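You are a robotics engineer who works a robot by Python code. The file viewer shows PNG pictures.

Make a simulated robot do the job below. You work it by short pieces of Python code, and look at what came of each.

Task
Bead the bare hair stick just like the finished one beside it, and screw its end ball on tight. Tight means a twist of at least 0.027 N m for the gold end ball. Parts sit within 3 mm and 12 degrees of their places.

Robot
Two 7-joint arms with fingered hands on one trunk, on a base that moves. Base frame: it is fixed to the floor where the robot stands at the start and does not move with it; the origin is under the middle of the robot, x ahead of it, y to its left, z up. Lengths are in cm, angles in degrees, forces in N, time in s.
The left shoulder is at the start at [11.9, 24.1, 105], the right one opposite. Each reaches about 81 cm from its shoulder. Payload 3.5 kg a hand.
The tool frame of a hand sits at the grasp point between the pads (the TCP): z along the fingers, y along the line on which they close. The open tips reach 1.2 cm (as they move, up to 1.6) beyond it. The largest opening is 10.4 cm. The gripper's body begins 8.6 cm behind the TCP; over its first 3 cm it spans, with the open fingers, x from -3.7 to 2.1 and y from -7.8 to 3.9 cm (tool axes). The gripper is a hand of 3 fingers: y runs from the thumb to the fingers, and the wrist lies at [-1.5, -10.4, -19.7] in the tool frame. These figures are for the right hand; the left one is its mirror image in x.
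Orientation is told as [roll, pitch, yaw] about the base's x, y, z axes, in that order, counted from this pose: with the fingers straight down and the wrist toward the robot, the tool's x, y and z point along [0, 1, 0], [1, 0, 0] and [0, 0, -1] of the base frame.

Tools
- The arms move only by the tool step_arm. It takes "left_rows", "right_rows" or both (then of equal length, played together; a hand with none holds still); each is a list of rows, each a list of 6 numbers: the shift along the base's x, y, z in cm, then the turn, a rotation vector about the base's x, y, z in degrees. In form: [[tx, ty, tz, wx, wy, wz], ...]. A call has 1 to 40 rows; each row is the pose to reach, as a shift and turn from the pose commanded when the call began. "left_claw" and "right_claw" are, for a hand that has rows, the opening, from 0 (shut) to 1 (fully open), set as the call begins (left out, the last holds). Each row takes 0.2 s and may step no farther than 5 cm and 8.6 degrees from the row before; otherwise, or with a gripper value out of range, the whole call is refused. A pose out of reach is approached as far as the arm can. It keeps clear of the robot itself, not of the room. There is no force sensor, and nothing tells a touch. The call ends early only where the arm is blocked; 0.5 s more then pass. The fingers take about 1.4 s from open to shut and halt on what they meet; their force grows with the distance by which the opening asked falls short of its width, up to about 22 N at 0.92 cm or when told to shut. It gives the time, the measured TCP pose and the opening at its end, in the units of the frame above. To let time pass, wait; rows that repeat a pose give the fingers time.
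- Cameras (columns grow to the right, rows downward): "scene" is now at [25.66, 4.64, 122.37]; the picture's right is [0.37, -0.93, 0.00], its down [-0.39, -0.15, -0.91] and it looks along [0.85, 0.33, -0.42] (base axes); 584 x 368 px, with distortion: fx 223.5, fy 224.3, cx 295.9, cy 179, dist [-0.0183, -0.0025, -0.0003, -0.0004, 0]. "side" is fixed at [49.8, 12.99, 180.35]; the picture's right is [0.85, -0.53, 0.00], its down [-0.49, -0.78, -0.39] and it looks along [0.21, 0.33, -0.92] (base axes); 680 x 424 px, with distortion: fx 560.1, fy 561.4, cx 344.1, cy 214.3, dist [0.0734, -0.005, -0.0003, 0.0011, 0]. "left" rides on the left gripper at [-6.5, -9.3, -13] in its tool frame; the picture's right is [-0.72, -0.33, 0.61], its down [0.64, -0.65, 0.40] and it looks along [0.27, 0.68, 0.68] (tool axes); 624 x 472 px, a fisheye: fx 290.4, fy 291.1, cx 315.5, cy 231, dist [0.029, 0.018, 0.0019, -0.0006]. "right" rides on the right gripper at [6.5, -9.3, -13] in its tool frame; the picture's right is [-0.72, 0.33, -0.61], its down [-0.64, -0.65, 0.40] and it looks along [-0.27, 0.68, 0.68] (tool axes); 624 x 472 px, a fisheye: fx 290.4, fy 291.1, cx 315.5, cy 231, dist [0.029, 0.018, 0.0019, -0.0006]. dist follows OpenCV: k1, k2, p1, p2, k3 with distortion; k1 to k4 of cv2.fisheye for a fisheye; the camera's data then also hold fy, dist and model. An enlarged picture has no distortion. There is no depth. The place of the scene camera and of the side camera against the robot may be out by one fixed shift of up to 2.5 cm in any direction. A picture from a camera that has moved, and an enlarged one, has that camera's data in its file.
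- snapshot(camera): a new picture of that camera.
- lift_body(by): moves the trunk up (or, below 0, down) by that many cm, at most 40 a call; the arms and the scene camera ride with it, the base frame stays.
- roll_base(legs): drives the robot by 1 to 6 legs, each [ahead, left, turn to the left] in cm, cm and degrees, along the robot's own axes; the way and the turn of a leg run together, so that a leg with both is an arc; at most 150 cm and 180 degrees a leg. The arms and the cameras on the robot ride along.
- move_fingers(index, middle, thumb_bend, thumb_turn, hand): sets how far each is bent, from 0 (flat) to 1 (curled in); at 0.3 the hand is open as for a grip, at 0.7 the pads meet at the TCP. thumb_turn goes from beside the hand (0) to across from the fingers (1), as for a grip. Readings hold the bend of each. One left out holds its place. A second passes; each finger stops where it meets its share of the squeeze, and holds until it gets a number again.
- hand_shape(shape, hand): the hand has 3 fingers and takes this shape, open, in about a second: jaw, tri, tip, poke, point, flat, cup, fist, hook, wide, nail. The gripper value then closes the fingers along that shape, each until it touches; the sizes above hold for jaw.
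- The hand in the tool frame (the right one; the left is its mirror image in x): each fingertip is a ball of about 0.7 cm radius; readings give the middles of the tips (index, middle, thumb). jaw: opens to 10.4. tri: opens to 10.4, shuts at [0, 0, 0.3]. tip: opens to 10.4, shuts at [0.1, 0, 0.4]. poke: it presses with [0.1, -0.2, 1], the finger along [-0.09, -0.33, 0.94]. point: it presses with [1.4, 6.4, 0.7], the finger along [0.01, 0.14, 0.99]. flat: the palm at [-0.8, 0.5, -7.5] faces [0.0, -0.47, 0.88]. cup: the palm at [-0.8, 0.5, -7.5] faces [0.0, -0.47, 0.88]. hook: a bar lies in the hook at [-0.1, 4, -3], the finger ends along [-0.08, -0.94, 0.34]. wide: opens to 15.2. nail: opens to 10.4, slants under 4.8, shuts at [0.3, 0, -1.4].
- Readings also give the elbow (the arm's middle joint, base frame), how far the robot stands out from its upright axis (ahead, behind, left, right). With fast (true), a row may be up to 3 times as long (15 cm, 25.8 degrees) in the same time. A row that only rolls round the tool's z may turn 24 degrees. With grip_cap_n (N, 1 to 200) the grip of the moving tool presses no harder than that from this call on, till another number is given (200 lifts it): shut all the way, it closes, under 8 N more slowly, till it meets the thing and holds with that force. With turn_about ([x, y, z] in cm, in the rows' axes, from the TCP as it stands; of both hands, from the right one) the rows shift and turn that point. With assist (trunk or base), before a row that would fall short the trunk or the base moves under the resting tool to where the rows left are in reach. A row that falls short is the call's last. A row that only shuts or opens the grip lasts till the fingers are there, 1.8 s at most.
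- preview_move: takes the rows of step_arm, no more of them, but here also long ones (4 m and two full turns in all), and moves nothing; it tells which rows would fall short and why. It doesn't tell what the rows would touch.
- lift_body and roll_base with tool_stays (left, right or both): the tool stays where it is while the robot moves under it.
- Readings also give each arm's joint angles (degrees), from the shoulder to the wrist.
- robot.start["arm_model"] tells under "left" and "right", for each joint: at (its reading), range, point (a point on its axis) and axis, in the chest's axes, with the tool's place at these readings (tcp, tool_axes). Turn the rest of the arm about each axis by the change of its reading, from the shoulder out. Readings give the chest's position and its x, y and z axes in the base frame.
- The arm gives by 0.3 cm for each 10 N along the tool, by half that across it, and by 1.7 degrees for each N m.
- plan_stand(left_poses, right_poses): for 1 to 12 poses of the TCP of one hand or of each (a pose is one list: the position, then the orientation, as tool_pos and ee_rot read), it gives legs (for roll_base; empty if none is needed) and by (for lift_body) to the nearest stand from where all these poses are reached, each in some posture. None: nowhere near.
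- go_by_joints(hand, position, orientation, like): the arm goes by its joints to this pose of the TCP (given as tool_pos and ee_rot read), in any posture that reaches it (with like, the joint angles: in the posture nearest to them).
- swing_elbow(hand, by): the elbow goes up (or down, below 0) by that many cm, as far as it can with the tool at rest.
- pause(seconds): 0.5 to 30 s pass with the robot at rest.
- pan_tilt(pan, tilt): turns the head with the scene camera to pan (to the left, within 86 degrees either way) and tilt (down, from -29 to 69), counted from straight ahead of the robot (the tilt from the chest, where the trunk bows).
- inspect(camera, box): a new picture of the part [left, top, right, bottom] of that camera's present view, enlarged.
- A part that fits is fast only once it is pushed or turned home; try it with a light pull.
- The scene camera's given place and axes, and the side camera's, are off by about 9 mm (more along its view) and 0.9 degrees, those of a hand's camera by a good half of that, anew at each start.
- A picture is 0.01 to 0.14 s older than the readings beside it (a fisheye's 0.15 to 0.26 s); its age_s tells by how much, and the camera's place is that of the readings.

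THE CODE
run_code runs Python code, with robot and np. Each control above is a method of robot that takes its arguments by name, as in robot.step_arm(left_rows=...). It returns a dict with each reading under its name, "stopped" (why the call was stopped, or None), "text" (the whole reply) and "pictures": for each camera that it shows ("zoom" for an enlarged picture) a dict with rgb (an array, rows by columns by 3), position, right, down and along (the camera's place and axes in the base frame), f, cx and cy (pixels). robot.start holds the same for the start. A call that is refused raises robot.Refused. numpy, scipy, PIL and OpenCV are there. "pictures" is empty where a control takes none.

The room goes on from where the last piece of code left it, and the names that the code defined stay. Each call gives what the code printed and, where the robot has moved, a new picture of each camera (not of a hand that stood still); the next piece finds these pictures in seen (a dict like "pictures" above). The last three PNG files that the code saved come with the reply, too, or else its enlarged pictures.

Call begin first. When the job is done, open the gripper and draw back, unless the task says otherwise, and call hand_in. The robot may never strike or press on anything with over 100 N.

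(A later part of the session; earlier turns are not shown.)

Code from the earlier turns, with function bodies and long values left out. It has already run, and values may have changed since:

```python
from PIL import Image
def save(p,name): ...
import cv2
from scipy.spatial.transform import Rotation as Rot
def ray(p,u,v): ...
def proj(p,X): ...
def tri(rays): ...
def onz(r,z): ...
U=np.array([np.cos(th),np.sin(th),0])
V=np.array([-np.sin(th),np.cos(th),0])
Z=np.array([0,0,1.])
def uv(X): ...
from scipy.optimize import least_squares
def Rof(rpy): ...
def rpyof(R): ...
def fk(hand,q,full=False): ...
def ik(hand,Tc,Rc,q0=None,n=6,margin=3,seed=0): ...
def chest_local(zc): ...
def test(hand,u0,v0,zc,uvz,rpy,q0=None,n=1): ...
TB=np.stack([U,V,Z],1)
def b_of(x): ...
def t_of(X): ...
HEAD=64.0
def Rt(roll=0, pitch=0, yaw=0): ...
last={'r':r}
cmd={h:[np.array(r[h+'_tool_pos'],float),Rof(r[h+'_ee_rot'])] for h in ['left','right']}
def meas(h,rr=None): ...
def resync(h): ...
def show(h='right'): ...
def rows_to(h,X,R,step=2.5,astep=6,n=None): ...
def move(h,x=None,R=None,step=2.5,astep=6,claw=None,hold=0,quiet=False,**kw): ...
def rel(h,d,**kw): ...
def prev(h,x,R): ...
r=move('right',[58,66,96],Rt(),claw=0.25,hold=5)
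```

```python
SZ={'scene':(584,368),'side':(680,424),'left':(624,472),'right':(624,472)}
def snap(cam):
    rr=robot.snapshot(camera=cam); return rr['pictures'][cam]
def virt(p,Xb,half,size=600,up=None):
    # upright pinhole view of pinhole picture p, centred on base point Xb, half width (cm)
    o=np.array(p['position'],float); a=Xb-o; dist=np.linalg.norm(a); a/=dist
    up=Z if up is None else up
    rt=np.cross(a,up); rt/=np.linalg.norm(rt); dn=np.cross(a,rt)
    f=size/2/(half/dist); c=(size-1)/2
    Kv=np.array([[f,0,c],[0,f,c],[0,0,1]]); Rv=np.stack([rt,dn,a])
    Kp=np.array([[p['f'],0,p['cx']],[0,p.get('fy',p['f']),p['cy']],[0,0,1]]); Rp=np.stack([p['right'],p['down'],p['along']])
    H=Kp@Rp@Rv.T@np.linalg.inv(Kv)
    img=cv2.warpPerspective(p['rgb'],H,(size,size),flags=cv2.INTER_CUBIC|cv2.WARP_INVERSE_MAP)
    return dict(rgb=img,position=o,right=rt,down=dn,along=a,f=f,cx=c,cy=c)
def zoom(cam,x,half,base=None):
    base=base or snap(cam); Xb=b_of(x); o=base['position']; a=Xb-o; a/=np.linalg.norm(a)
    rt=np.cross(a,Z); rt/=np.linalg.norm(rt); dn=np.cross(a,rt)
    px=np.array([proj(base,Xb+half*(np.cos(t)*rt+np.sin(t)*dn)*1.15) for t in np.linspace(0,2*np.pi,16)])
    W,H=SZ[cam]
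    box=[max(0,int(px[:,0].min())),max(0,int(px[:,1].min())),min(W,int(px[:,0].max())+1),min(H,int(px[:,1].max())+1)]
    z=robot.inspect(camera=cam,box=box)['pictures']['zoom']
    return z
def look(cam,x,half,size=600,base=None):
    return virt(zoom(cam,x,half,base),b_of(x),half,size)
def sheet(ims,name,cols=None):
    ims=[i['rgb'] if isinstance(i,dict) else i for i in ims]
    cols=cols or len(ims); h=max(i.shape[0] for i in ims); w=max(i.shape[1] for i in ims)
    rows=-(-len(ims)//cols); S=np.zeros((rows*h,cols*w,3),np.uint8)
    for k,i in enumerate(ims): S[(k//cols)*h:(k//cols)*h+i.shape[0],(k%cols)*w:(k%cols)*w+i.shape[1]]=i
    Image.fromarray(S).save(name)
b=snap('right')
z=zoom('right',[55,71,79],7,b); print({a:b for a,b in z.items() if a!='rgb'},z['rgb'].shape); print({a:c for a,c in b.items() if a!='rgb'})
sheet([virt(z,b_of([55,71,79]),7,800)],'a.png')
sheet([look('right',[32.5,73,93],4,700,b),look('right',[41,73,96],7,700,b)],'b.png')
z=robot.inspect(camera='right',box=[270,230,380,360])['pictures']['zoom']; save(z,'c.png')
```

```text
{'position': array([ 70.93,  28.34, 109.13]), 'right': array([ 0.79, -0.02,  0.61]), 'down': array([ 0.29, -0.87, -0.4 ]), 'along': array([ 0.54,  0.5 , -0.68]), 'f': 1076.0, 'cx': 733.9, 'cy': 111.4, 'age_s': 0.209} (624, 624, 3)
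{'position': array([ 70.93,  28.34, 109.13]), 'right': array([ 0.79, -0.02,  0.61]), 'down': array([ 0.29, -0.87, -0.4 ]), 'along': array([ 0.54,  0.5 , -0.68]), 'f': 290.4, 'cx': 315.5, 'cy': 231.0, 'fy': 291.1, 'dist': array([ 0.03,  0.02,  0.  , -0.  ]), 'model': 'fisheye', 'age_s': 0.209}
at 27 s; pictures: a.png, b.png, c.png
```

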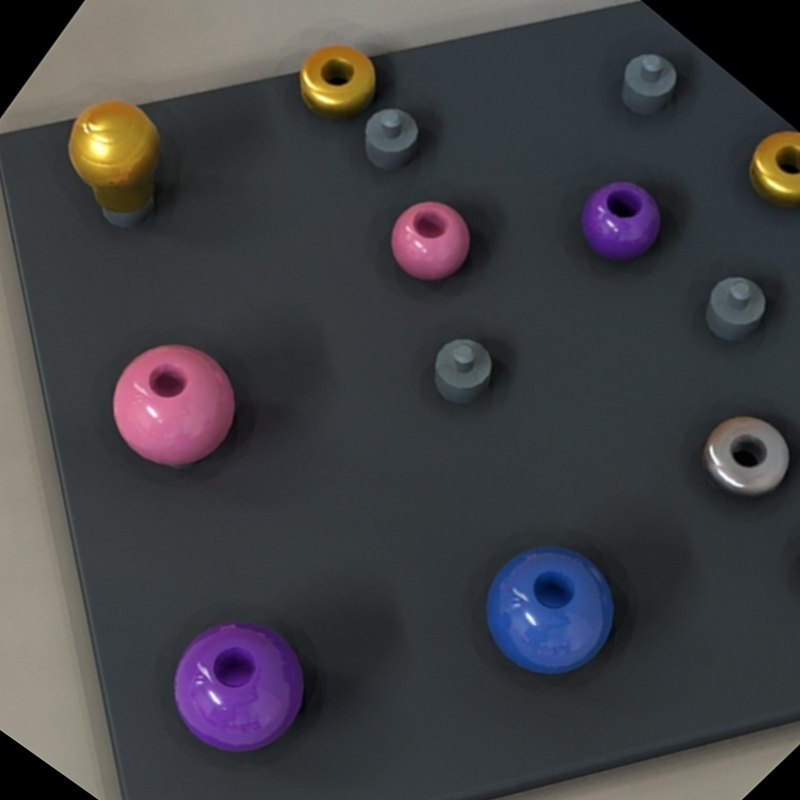

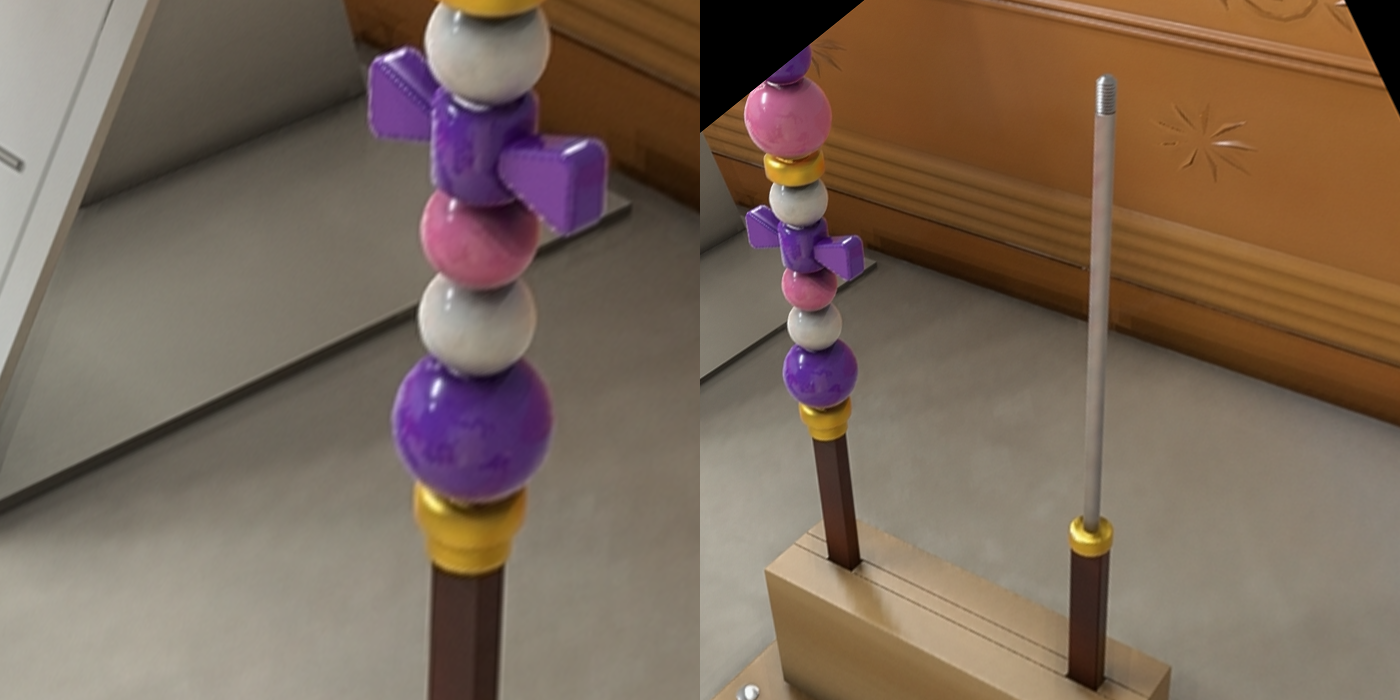

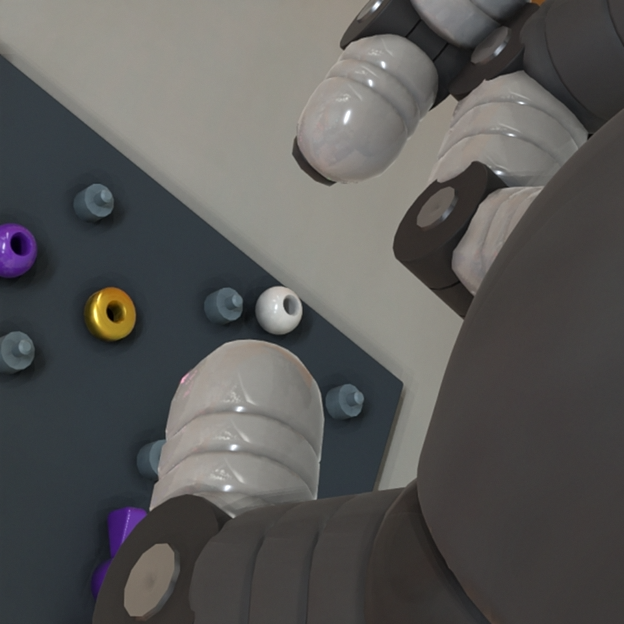

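```python
from scipy.ndimage import map_coordinates, gaussian_filter
def fitcircle(img,c,r,rng=(0.75,1.25),ang=None,tol=1.2,iters=2):
    lab=cv2.cvtColor(img,cv2.COLOR_RGB2LAB).astype(float); lab[...,0]*=0.7
    lab=np.stack([gaussian_filter(lab[...,k],1.0) for k in range(3)],-1)
    ts=np.radians(np.arange(0,360,4) if ang is None else ang); c=np.array(c,float)
    rg=np.random.default_rng(0)
    for it in range(iters):
        rs=np.arange(r*rng[0],r*rng[1],0.25); pts=[]
        for t in ts:
            xs=c[0]+rs*np.cos(t);ys=c[1]+rs*np.sin(t)
            pr=np.stack([map_coordinates(lab[...,k],[ys,xs],order=1) for k in range(3)],-1)
            g=np.linalg.norm(np.gradient(pr,axis=0),axis=1); g=gaussian_filter(g,3); i=g.argmax()
            pts.append((xs[i],ys[i]))
        pts=np.array(pts); best=None
        for _ in range(400):
            s=pts[rg.choice(len(pts),3,replace=False)]
            A=np.c_[2*s,np.ones(3)]
            if abs(np.linalg.det(A))<1: continue
            x=np.linalg.solve(A,(s**2).sum(1)); rr=np.sqrt(x[2]+x[0]**2+x[1]**2)
            if not r*rng[0]<rr<r*rng[1]: continue
            inl=abs(np.linalg.norm(pts-x[:2],axis=1)-rr)<tol
            if best is None or inl.sum()>best.sum(): best=inl
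        if best is None: return c,r,0
        s=pts[best]; x=np.linalg.lstsq(np.c_[2*s,np.ones(len(s))],(s**2).sum(1),rcond=None)[0]
        c=x[:2]; r=np.sqrt(x[2]+x[0]**2+x[1]**2); rng=(0.88,1.12)
    return c,r,best.mean()
b=snap('right')
B0={'Bpurple':((167,285),80.3,1.0),'Bpink':((194,249),80.3,1.0),'Bblue':((207,314),80.3,1.0),'pink':((238,264),79.2,.68),'purple':((260,285),79.2,.68),'white1':((319,298),79.2,.68),'ball':((220,216),81,.8)}
F={}
for k,(px,zz,rad) in B0.items():
    F[k]=[t_of(onz(ray(b,*px),zz)),rad]; print(k,F[k])
obs=[]
def survey(names,cam='right',show_=True):
    b=snap(cam); ims=[]
    for k in names:
        x,rad=F[k]
        px=proj(b,b_of(x))
        if not(15<px[0]<SZ[cam][0]-15 and 15<px[1]<SZ[cam][1]-15): continue
        v=look(cam,x,2*rad,240,b)
        c,rr,q=fitcircle(v['rgb'],(119.5,119.5),60,rng=(0.5,1.6),iters=3)
        im=v['rgb'].copy(); cv2.circle(im,(int(c[0]*16),int(c[1]*16)),int(rr*16),(0,255,0),1,cv2.LINE_AA,4)
        cv2.putText(im,f'{len(obs)} {k} {q:.2f}',(3,14),0,0.5,(255,255,0),1); ims.append(im)
        obs.append(dict(name=k,cam=cam,ray=ray(v,*c),ang=rr/v['f'],q=q,C=np.array(b['position']),Rc=np.stack([b['right'],b['down'],b['along']],1)))
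    return ims
names=list(F)
ims=survey(names)
r=move('right',[58,70,92],Rt(yaw=45),claw=0.6,hold=3); ims+=survey(names)
r=move('right',[60,66,92],Rt(yaw=-40),hold=2); ims+=survey(names)
sheet(ims,'a.png',7)
```

```text
Bpurple [array([51.2 , 66.11, 80.3 ]), 1.0]
Bpink [array([51.09, 71.19, 80.3 ]), 1.0]
Bblue [array([56.18, 66.26, 80.3 ]), 1.0]
pink [array([56.21, 73.89, 79.2 ]), 0.68]
purple [array([59.85, 73.5 , 79.2 ]), 0.68]
white1 [array([68.01, 77.45, 79.2 ]), 0.68]
ball [array([50.98, 76.25, 81.  ]), 0.8]
right t 28.9 pos [57.9  69.98 91.84] cmd [58. 70. 92.] rot [-0.2  0.  45.1] w 6.19 q [ 82.  79. -89.  94. 110. -46. -41.] elb [ 71.  37. 118.] stop None
right t 32.4 pos [60.1  65.89 91.99] cmd [60. 66. 92.] rot [  0.1   0.1 -40.1] w 6.19 q [ 81.  81. -92. 124.  40. -76.  94.] elb [ 71.  36. 119.] stop None
at 32 s; pictures: scene, right, side, a.png
```

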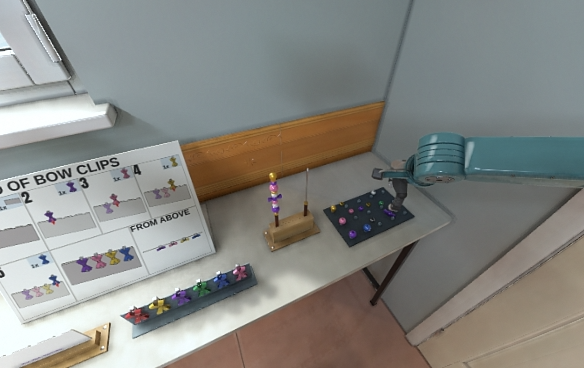

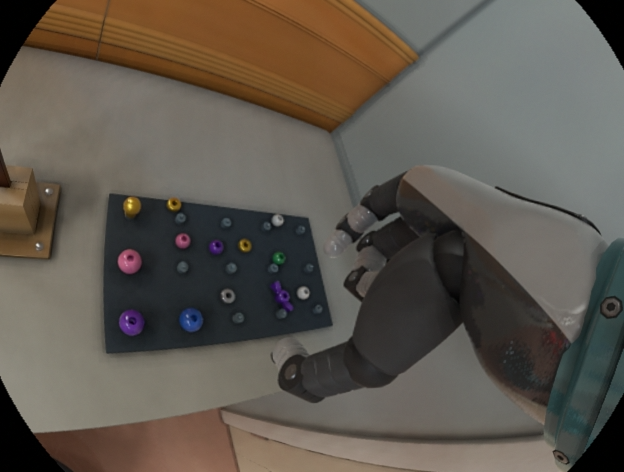

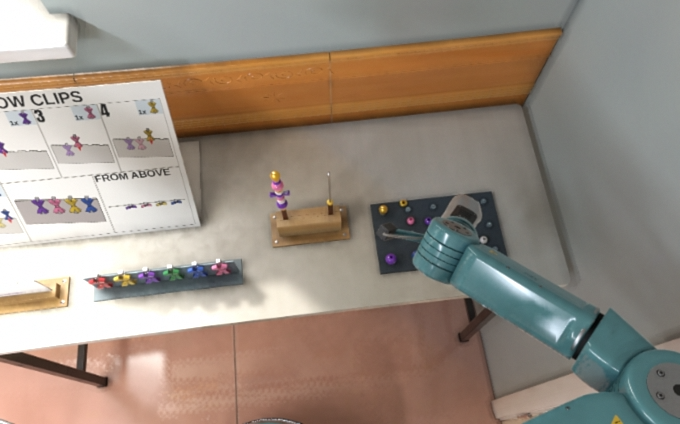

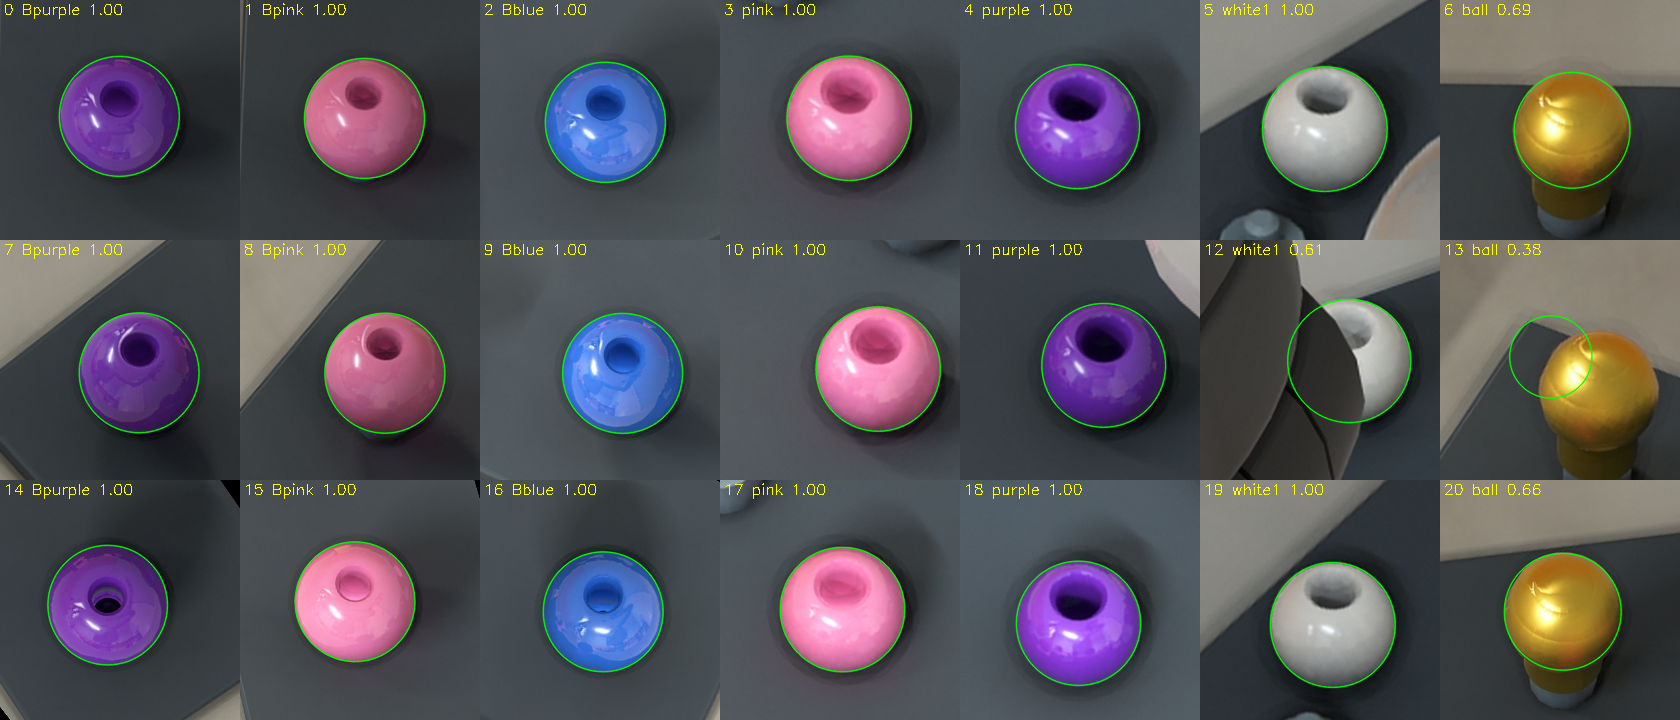

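```python
b=snap('right')
F['white2']=[t_of(onz(ray(b,303,293),79.2)),.7]; F['green']=[t_of(onz(ray(b,279,258),79.2)),.7]
for k in ['pink','purple','white1']: F[k][1]=0.7
names=list(F)
ims=survey(['white2','green'])
for x,rot in [([62,72,90],(0,20,0)),([62,69,92],(0,-25,0)),([62,68,92],(25,0,0)),([62,68,93],(-20,0,-10)),([62,74,90],(0,0,70)),([66,72,88],(0,0,-20)),([56,70,89],(0,0,10))]:
    r=move('right',x,Rt(*rot),hold=2)
    if r['stopped']: break
    ims+=survey(names)
sheet([cv2.resize(i,(160,160),interpolation=cv2.INTER_AREA) for i in ims],'a.png',10)
```

```text
right t 34.6 pos [61.84 72.02 89.94] cmd [62. 72. 90.] rot [ 0.  20.  -0.1] w 6.19 q [ 88.  68. -93.  85.  81. -62.  20.] elb [ 69.  42. 118.] stop None
right t 36.9 pos [61.93 69.   91.85] cmd [62. 69. 92.] rot [  0.1 -24.9  -0.2] w 6.19 q [  75.   94. -101.  118.  -12.  -25.  100.] elb [ 72.  29. 120.] stop None
right t 38.8 pos [61.98 68.06 91.9 ] cmd [62. 68. 92.] rot [24.8 -0.1  0.1] w 6.19 q [ 64.  89. -78.  96. 117. -31.  -5.] elb [ 72.  31. 120.] stop None
right t 40.9 pos [62.09 67.99 92.88] cmd [62. 68. 93.] rot [-20.   -0.3 -10. ] w 6.19 q [ 67.  79. -75. 120.  36. -74.  55.] elb [ 71.  36. 117.] stop None
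right t 44.3 pos [61.87 73.97 89.89] cmd [62. 74. 90.] rot [ 0.1 -0.1 69.9] w 6.19 q [ 71.  59. -68.  55. 117. -75. -84.] elb [ 67.  45. 114.] stop None
right t 48.2 pos [66.   71.89 87.99] cmd [66. 72. 88.] rot [  0.1   0.  -20.2] w 6.19 q [ 68.  79. -80. 100.  48. -48.  59.] elb [ 71.  36. 117.] stop None
right t 49.9 pos [55.98 69.97 88.98] cmd [56. 70. 89.] rot [-0.2 -0.1 10.1] w 6.19 q [ 68.  79. -80. 111.  57. -42.  34.] elb [ 71.  36. 116.] stop None
at 50 s; pictures: scene, right, side, a.png
```

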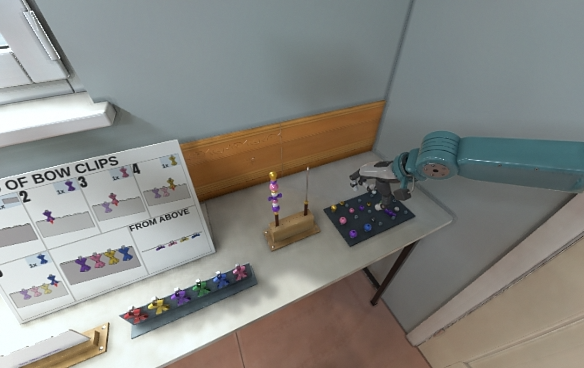

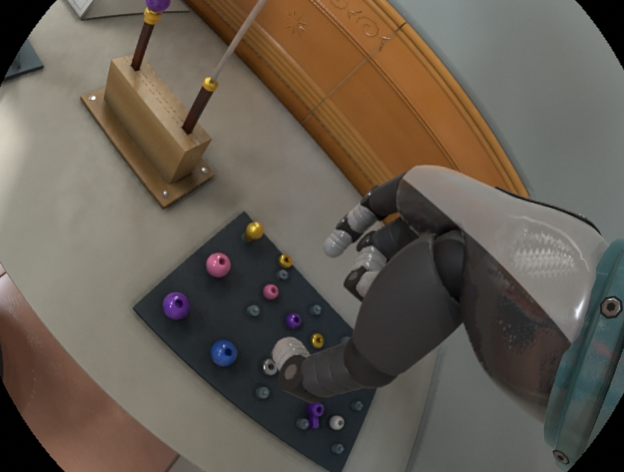

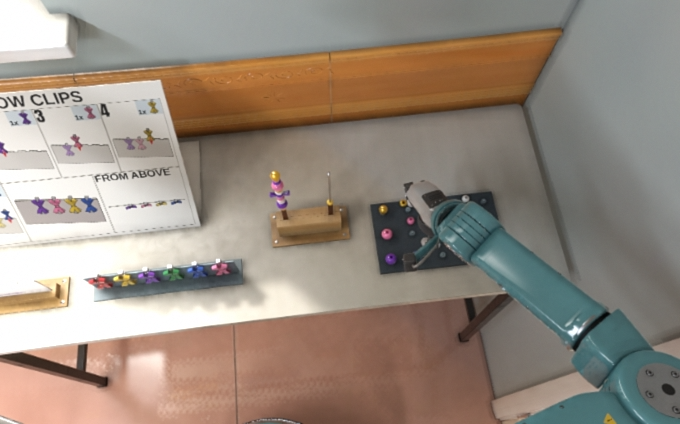

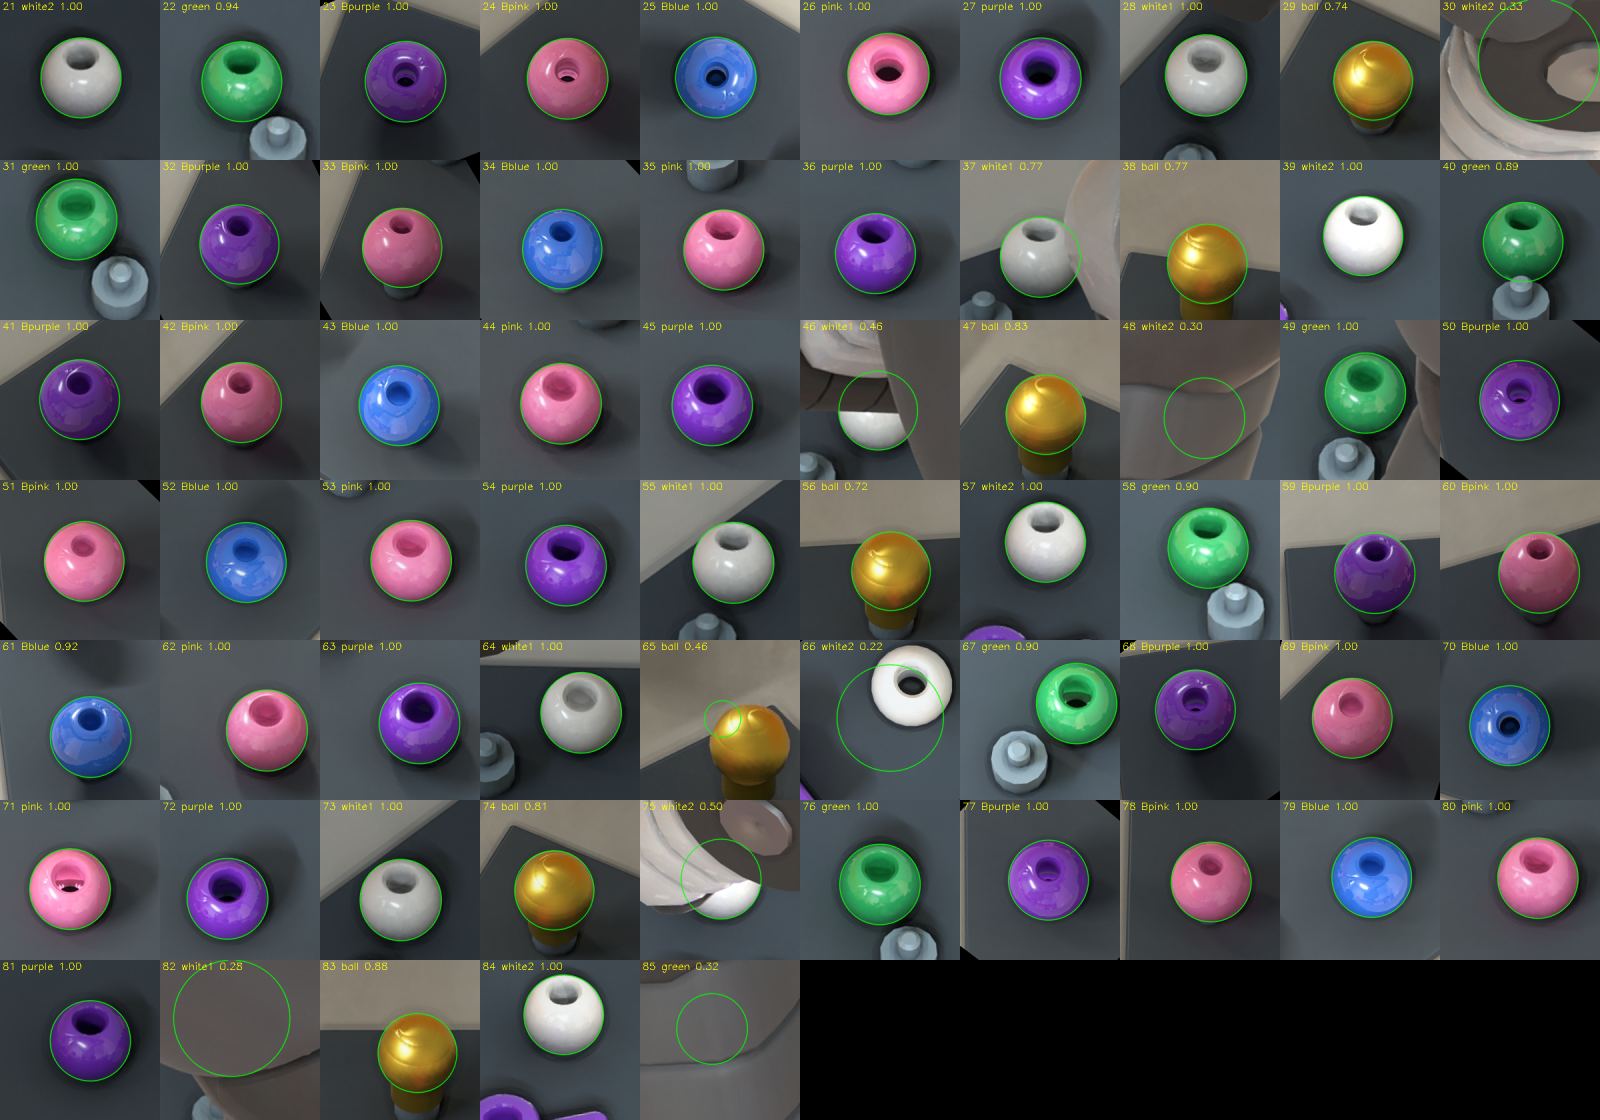

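```python
def solveBA(cam='right',fixpts=False,qmin=0.65):
    O=[o for o in obs if o['cam']==cam and o['q']>qmin]
    nm=sorted({o['name'] for o in O}); views=sorted({tuple(o['C']) for o in O})
    def unpack(x): return x[:3],x[3:6],x[6:6+3*len(nm)].reshape(-1,3),x[6+3*len(nm):].reshape(-1,6)
    def f(x):
        dt,dw,Pn,Vn=unpack(x); res=[]
        Rd=Rot.from_rotvec(dw,degrees=True).as_matrix()
        for o in O:
            vi=Vn[views.index(tuple(o['C']))]
            Rc=o['Rc']; C=o['C']+Rc@dt+vi[:3]
            d=Rc@Rd@np.linalg.solve(Rc,o['ray'][1]); d=d+np.cross(np.radians(vi[3:]),d); d/=np.linalg.norm(d)
            X=b_of(Pn[nm.index(o['name'])])-C
            res+=list(np.cross(X,d)/0.015)
        res+=list(dt/0.5)+list(dw/0.6)+list((Vn[:,:3]/0.04).ravel())+list((Vn[:,3:]/0.07).ravel())
        if fixpts: res+=list(((Pn-np.array([F[k][0] for k in nm]))/0.01).ravel())
        return np.array(res)
    x0=np.r_[np.zeros(6),np.array([F[k][0] for k in nm]).ravel(),np.zeros(6*len(views))]
    s=least_squares(f,x0,loss='soft_l1')
    dt,dw,Pn,Vn=unpack(s.x)
    cov=np.linalg.inv(s.jac.T@s.jac); sd=np.sqrt(np.diag(cov))
    print('dt',dt,'dw',dw,'sd',sd[:9],'rms',np.sqrt((s.fun[:3*len(O)]**2).mean())*0.015); print(Vn)
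    for k,p in zip(nm,Pn):
        rad=[o['ang']*np.linalg.norm(b_of(p)-o['C']-o['Rc']@dt) for o in O if o['name']==k]
        print(k,p,'r %.3f'%np.median(rad))
    return dt,dw,dict(zip(nm,Pn))
dt,dw,PP=solveBA()
```

```text
dt [ 0.   -0.25  0.42] dw [ 0.16  0.26 -0.05] sd [0.07 0.07 0.12 0.14 0.12 0.17 0.04 0.05 0.11] rms 0.0034783816587496998
[[ 0.01 -0.02 -0.04 -0.14 -0.   -0.04]
 [ 0.01  0.03 -0.01  0.08  0.17  0.06]
 [-0.05  0.05  0.06  0.03 -0.03  0.36]
 [-0.04  0.01  0.02  0.06  0.05 -0.2 ]
 [ 0.01 -0.02  0.06 -0.01 -0.05 -0.03]
 [ 0.08  0.01  0.03  0.02 -0.08  0.02]
 [-0.06 -0.08 -0.06 -0.11  0.05  0.01]
 [ 0.03  0.01  0.03  0.04 -0.05 -0.01]
 [ 0.01 -0.01 -0.04 -0.05 -0.01 -0.01]
 [-0.01 -0.   -0.04 -0.02  0.   -0.  ]]
Bblue [56.27 66.62 80.34] r 0.991
Bpink [51.25 71.61 80.34] r 0.991
Bpurple [51.27 66.61 80.34] r 0.989
ball [51.23 76.64 80.73] r 0.789
green [67.07 72.78 79.45] r 0.694
pink [56.33 74.16 79.45] r 0.694
purple [59.75 73.72 79.45] r 0.693
white1 [67.84 77.55 79.47] r 0.696
white2 [69.5  68.68 79.46] r 0.693
at 50 s; pictures: none, as the robot has not moved
```

```python
for k,p in PP.items(): F[k][0]=p
CAL={'right':(dt,dw)}
def corr(p,cam):
    if cam not in CAL: return p
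    dt,dw=CAL[cam]; Rc=np.stack([p['right'],p['down'],p['along']],1)
    q=dict(p); q['position']=np.array(p['position'])+Rc@dt
    Rn=Rc@Rot.from_rotvec(dw,degrees=True).as_matrix(); q['right'],q['down'],q['along']=Rn.T
    return q
def lookc(cam,x,half,size=600,base=None):
    base=base or snap(cam)
    return virt(corr(zoom(cam,x,half,corr(base,cam)),cam),b_of(x),half,size)
r=move('right',[60,70,98],Rt(),hold=1)
r=robot.hand_shape(shape='fist',hand='left'); last['r']=r; show('left')
r=move('left',[0,56,122],Rt(0,-25,0))
print(prev('left',[25,62,100],Rt(0,-45,0)))
r=move('left',[22,60,108],Rt(0,-45,0))
```

```text
right t 51.2 pos [59.83 69.98 97.97] cmd [60. 70. 98.] rot [-0.2 -0.1  0.1] w 6.19 q [ 75.  85. -72. 114.  66. -55.  35.] elb [ 72.  34. 119.] stop None
left t 52.8 pos [-26.35  60.77 131.21] cmd [-26.36  60.72 131.24] rot [ 0.   0.3 -0.1] w 0.0 q [ 20. 116.  24.  95. 114. -86.  15.] elb [-33.  28. 135.] stop None
left t 55.1 pos [ -7.46  57.32 124.66] cmd [ -0.  56. 122.] rot [ -0.1 -17.7   0.2] w 9.63 q [ 28. 120.  29. 143.  99. -65.  68.] elb [-31.  25. 137.] stop None
left hand would fall short: row 1, 2, 3, 4, 5, 6, 7 (row 1: joint 4 at its end (1 is at the shoulder); short by 4.7 cm and 3.0 degrees; the last pose is in reach with the trunk moved by 10.0 cm; with assist the robot looks for a place from which the rows are in reach)
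left fingertips at the last pose, as now bent (base frame): [[42.5, 45.4, 106.9], [41.0, 46.1, 106.8], [45.6, 48.7, 105.3]]
left t 55.8 pos [ -7.1   57.52 124.56] cmd [ 22.  60. 108.] rot [ -0.2 -17.7   0.2] w 9.63 q [ 27. 121.  30. 143.  99. -65.  68.] elb [-31.  25. 137.] stop None
at 56 s; pictures: scene, right, left, side
```

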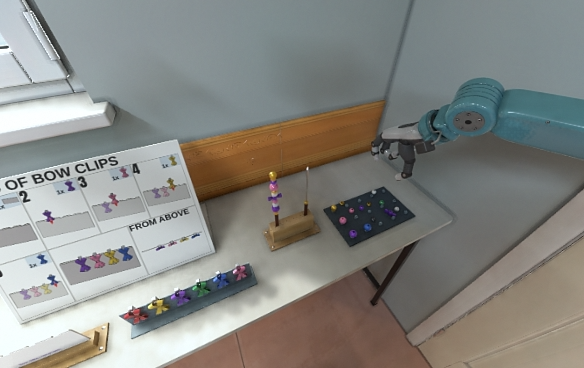

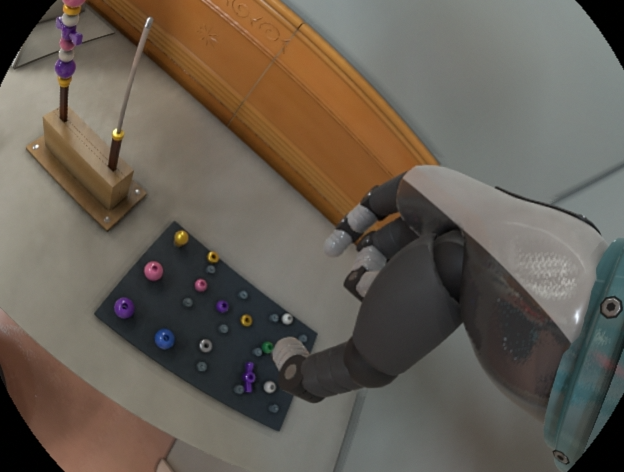

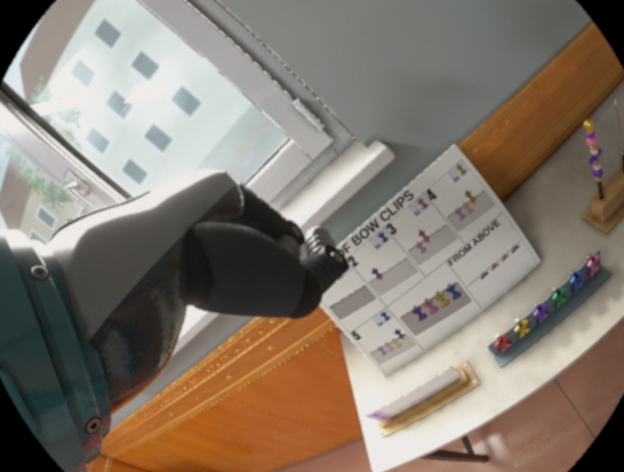

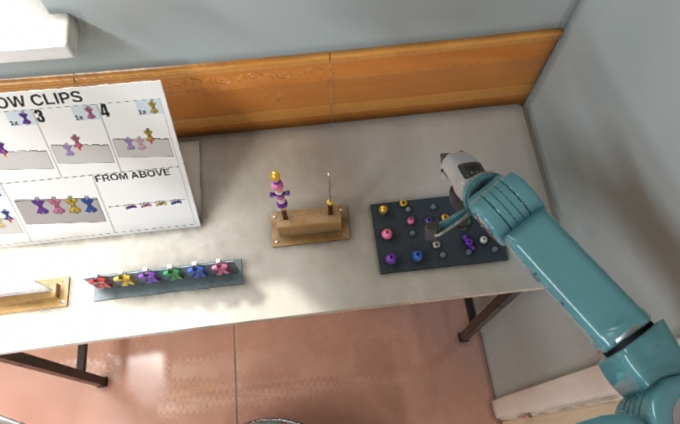

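```python
print(r['text'][:400]); print(r.keys())
resync('left')
def testnow(hand,x,R,q0=None,n=3):
    rr=last['r']; c=np.array(rr['chest position']); A=np.array(rr['chest axes']).T
    s=ik(hand,A.T@(b_of(x)-c),A.T@R,q0 if q0 is not None else np.array(rr[hand+'_joint angles'],float),n)
    return [(q.round(),t_of(c+A@fk(hand,q,True)[2][3]).round()) for q in s[:2]]
for x,rot in [([25,62,100],(0,-45,0)),([27,66,98],(0,-45,0)),([27,66,98],(0,-35,0)),([35,61,85],(0,-45,0)),([38,60,85],(0,-45,-25)),([15,60,112],(0,-20,-20))]:
    print(x,rot,testnow('left',x,Rt(*rot)))
```

```text
t: 55.8
left_tool_pos: [18.83, 54.81, 124.56]
left_ee_rot: [-0.2, -17.7, 64.2]
left_gripper_width: 9.63
left_shape: fist
left_bend: [1.0, 1.0, 0.84, 0.84]
left_fingertips: [[-0.58, -0.49, -5.85], [1.05, -0.61, -5.62], [-2.01, 1.79, -1.88]]
left_joint angles: [27.4, 121.1, 29.5, 143.3, 98.6, -64.6, 68.4]
left_elbow: [-17.05, 36.37, 136.8]
left hand out of reach, approached as far as the arm can: ro
dict_keys(['stopped', 'text', 't', 'left_tool_pos', 'left_ee_rot', 'left_gripper_width', 'left_shape', 'left_bend', 'left_fingertips', 'left_joint angles', 'left_elbow', 'left hand out of reach, approached as far as the arm can', 'right_tool_pos', 'right_ee_rot', 'right_gripper_width', 'right_shape', 'right_bend', 'right_fingertips', 'right_joint angles', 'right_elbow', "left joints allow a turn about the tool's z of", 'trunk travel left (down, up)', 'robot x, y, heading', 'stands out', 'chest position', 'chest axes', 'head pan, tilt', 'pictures'])
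[25, 62, 100] (0, -45, 0) [(array([  16.,   -8.,  -70.,  118.,  113.,   83., -131.]), array([ 1., 34., 91.]))]
[27, 66, 98] (0, -45, 0) [(array([  24.,   -9.,  -69.,  108.,  118.,   82., -123.]), array([ 1., 38., 92.]))]
[27, 66, 98] (0, -35, 0) [(array([  27.,  -12.,  -66.,  110.,  129.,   90., -130.]), array([ 3., 40., 93.]))]
[35, 61, 85] (0, -45, 0) [(array([ 16., -19., -77.,  73., 103.,  78., -95.]), array([ 6., 33., 93.]))]
[38, 60, 85] (0, -45, -25) [(array([  19.,   -7.,  -77.,   87.,  114.,   55., -103.]), array([ 0., 35., 91.]))]
[15, 60, 112] (0, -20, -20) []
at 56 s; pictures: none, as the robot has not moved
```

```python
CAMT={'left':np.array([-6.5,-9.3,-13]),'right':np.array([6.5,-9.3,-13])}
def tcp_for_cam(h,c,R): return t_of(b_of(c)-R@CAMT[h])
for c,rot in [([22,50,101],(0,-30,-40)),([22,50,101],(0,-20,-40)),([22,52,101],(0,-10,-50)),([22,52,101],(0,-30,-55)),([22,52,101],(0,0,-60)),([20,56,101],(0,-10,-70))]:
    R=Rt(*rot); x=tcp_for_cam('left',c,R)
    print(c,rot,x,testnow('left',x,R,n=6))
```

```text
[22, 50, 101] (0, -30, -40) [26.38 65.33 94.39] [(array([ 44.,  18., -69., 122.,  -1., -63.,  46.]), array([-13.,  47.,  97.]))]
[22, 50, 101] (0, -20, -40) [25.5  64.28 91.96] [(array([ 54.,  19., -76., 121.,   9., -69.,  52.]), array([-13.,  50., 101.]))]
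[22, 52, 101] (0, -10, -50) [26.57 64.32 89.81] [(array([ 65.,  18., -83., 112.,  29., -62.,  46.]), array([-13.,  54., 105.]))]
[22, 52, 101] (0, -30, -55) [30.19 65.67 94.39] [(array([ 52.,  18., -71., 113.,  16., -48.,  36.]), array([-13.,  50., 100.])), (array([  18.,   -8.,  -35.,  113., -160.,   63.,  163.]), array([-0., 37., 92.]))]
[22, 52, 101] (0, 0, -60) [26.8  62.28 88.  ] [(array([  88.,   13., -105.,  106.,   49.,  -49.,   49.]), array([-10.,  58., 115.]))]
[20, 56, 101] (0, -10, -70) [28.5  66.01 89.81] [(array([  88.,   16., -103.,   99.,   56.,  -32.,   30.]), array([-11.,  58., 115.])), (array([  40.,    1.,  -45.,   99., -141.,   74.,  165.]), array([-5., 47., 96.]))]
at 56 s; pictures: none, as the robot has not moved
```

```python
_move=move
def move(h,x=None,R=None,**kw):
    rr=_move(h,x,R,**kw)
    if any('out of reach' in k for k in rr):
        print('SHORT',[ (k,rr[k]) for k in rr if 'out of reach' in k]); resync(h); rr['stopped']=rr['stopped'] or 'short'
    return rr
r=move('left',[-5,64,126],Rt(0,-18,0))
if not r['stopped']: r=move('left',[22,63,122],Rt(0,-20,-30))
print(prev('left',[25,63,104],Rt(0,-25,-40)))
```

```text
left t 56.8 pos [ -4.98  64.   126.11] cmd [ -5.  64. 126.] rot [  0.2 -18.   -0.4] w 9.63 q [ 12. 132.  33. 132.  95. -55.  70.] elb [-27.  29. 142.] stop None
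left t 59.3 pos [ 15.71  63.38 123.07] cmd [ 22.  63. 122.] rot [ -0.2 -19.8 -23.1] w 9.63 q [-40. 147.  88. 130.  74. -71.  84.] elb [-20.  48. 139.] stop None
SHORT [('left hand out of reach, approached as far as the arm can', 'row 9 (row 9: joint 2 at its end (1 is at the shoulder); short by 1.4 cm and 2.0 degrees)')]
left hand would fall short: row 1, 2, 3, 4, 5 (row 1: joint 2 at its end (1 is at the shoulder); short by 3.2 cm and 2.0 degrees; another posture of the arm reaches the last pose; with assist the robot looks for a place from which the rows are in reach)
left fingertips at the last pose, as now bent (base frame): [[47.6, 43.9, 109.0], [46.9, 45.3, 108.8], [51.6, 44.1, 106.4]]
at 59 s; pictures: scene, left, side
```

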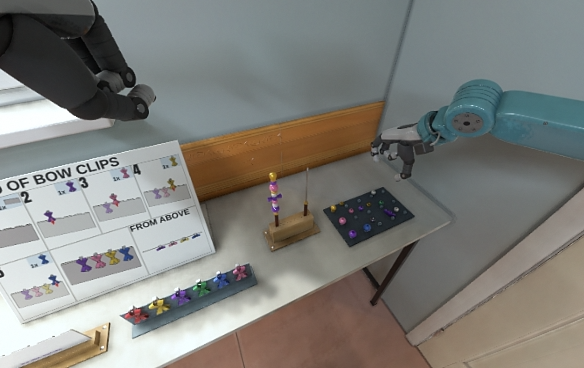

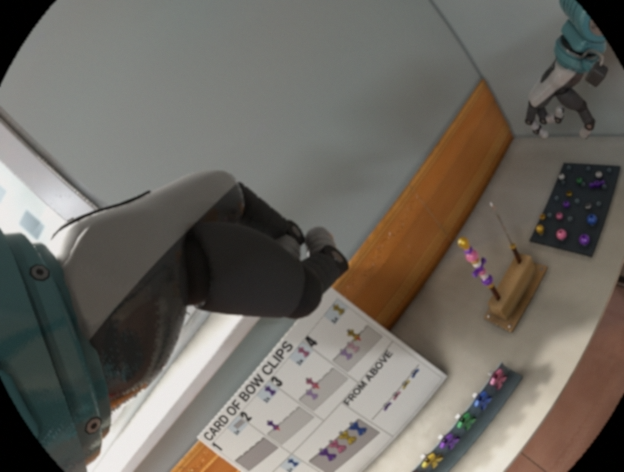

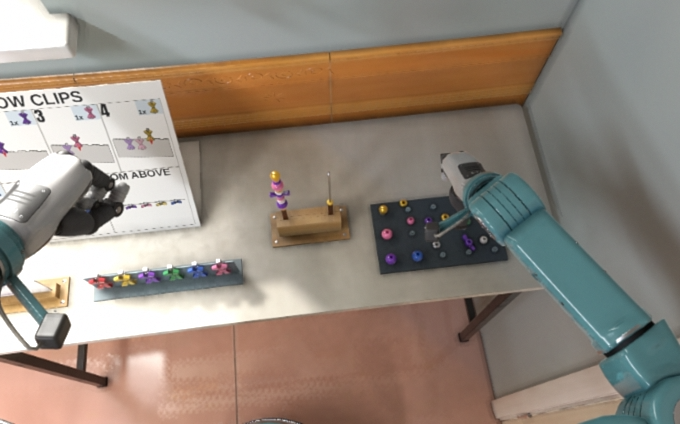

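```python
q0=np.array([54,19,-76,121,9,-69,52.])
for x,rot in [([25,62,118],(0,-25,-40)),([25,62,118],(0,-40,-45)),([24,62,122],(0,-45,-50)),([26,60,120],(0,-35,-55))]:
    print(x,rot,testnow('left',x,Rt(*rot),q0,n=5))
for px in [(183,141),(215,252)]: print(tri([ray(seen['scene'],*px),ray(seen['side'],*( (160,80) if px[1]<200 else (198,226)))])[0]@TB)
print(tri([ray(seen['scene'],115,105),ray(seen['side'],66,12)])[0]@TB)
```

```text
[25, 62, 118] (0, -25, -40) [(array([117.,  22., -83., 130.,  53., -71.,  80.]), array([-15.,  56., 131.])), (array([104.,  19., -71., 130.,  50., -81.,  72.]), array([-14.,  58., 125.]))]
[25, 62, 118] (0, -40, -45) [(array([ 99.,  27., -77., 139.,  28., -71.,  77.]), array([-17.,  57., 122.])), (array([ 93.,  25., -72., 139.,  28., -74.,  72.]), array([-16.,  57., 119.]))]
[24, 62, 122] (0, -45, -50) [(array([ 96.,  31., -69., 139.,  32., -63.,  69.]), array([-19.,  56., 121.])), (array([101.,  33., -73., 139.,  31., -61.,  74.]), array([-20.,  55., 123.]))]
[26, 60, 120] (0, -35, -55) [(array([102.,  28., -72., 135.,  46., -62.,  66.]), array([-18.,  56., 124.])), (array([ 97.,  26., -67., 135.,  46., -65.,  62.]), array([-17.,  57., 122.]))]
[ 17.19  89.14 107.4 ]
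[16.52 74.45 83.34]
[  6.29  96.45 115.03]
at 59 s; pictures: none, as the robot has not moved
```

```python
def gbj(h,x,R,like=None):
    a=dict(hand=h,position=[float(v) for v in b_of(x)],orientation=[float(v) for v in rpyof(R)])
    if like is not None: a['like']=[float(v) for v in like]
    rr=robot.go_by_joints(**a); last['r']=rr; cmd[h]=[b_of(x),R]; show(h); return rr
r=gbj('left',[24,60,122],Rt(0,-35,-55),[97,26,-67,135,46,-65,62])
RL=Rt(0,-25,-40); xL=tcp_for_cam('left',[22,50,101],RL); print(xL)
print(prev('left',xL,RL))
```

```text
left t 65.3 pos [ 23.97  59.92 122.05] cmd [ 24.  60. 122.] rot [  0.1 -34.7 -55. ] w 9.63 q [107.  32. -71. 135.  53. -59.  64.] elb [-20.  55. 126.] stop None
[25.97 64.84 93.15]
every row is in reach
left fingertips at the last pose, as now bent (base frame): [[49.3, 45.1, 98.2], [48.6, 46.6, 98.0], [53.3, 45.4, 95.6]]
at 65 s; pictures: scene, left, side
```

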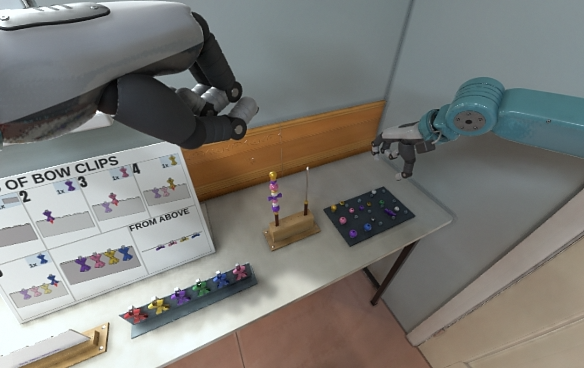

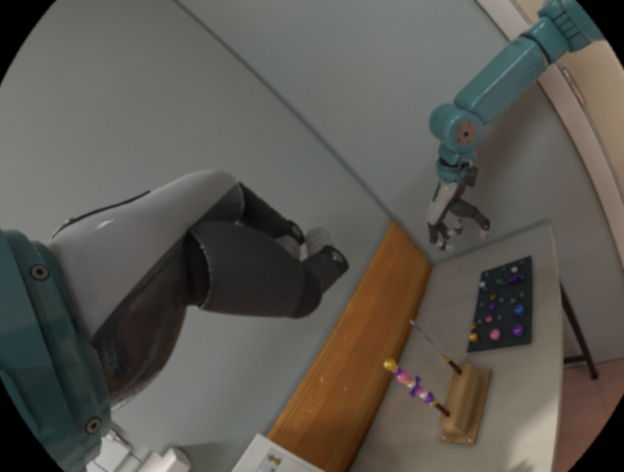

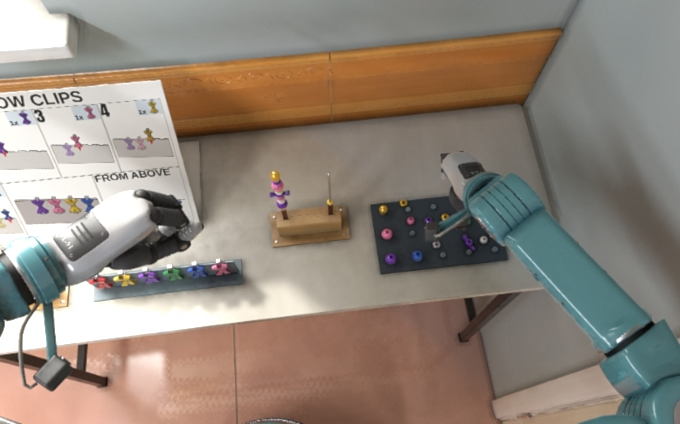

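```python
r=move('left',xL+[0,-1,10],RL)
if not r['stopped']: r=move('left',xL,RL,hold=2)
b=snap('left')
sheet([look('left',[32.7,73,97],8,800,b),look('left',[41,73,97],8,800,b)],'a.png')
sheet([look('left',[60,70,100],6,600,b),look('left',[41,73,102],1.5,600,b)],'b.png')
```

```text
left t 67.3 pos [ 26.06  63.93 103.1 ] cmd [ 25.97  63.84 103.15] rot [  0.  -24.8 -39.8] w 9.63 q [ 87.  20. -90. 129.  21. -73.  77.] elb [-14.  57. 115.] stop None
left t 68.8 pos [25.98 64.84 93.06] cmd [25.97 64.84 93.15] rot [ -0.1 -25.  -39.8] w 9.63 q [ 75.  21. -99. 120.   4. -64.  80.] elb [-14.  55. 109.] stop None
at 69 s; pictures: scene, left, side, a.png, b.png
```

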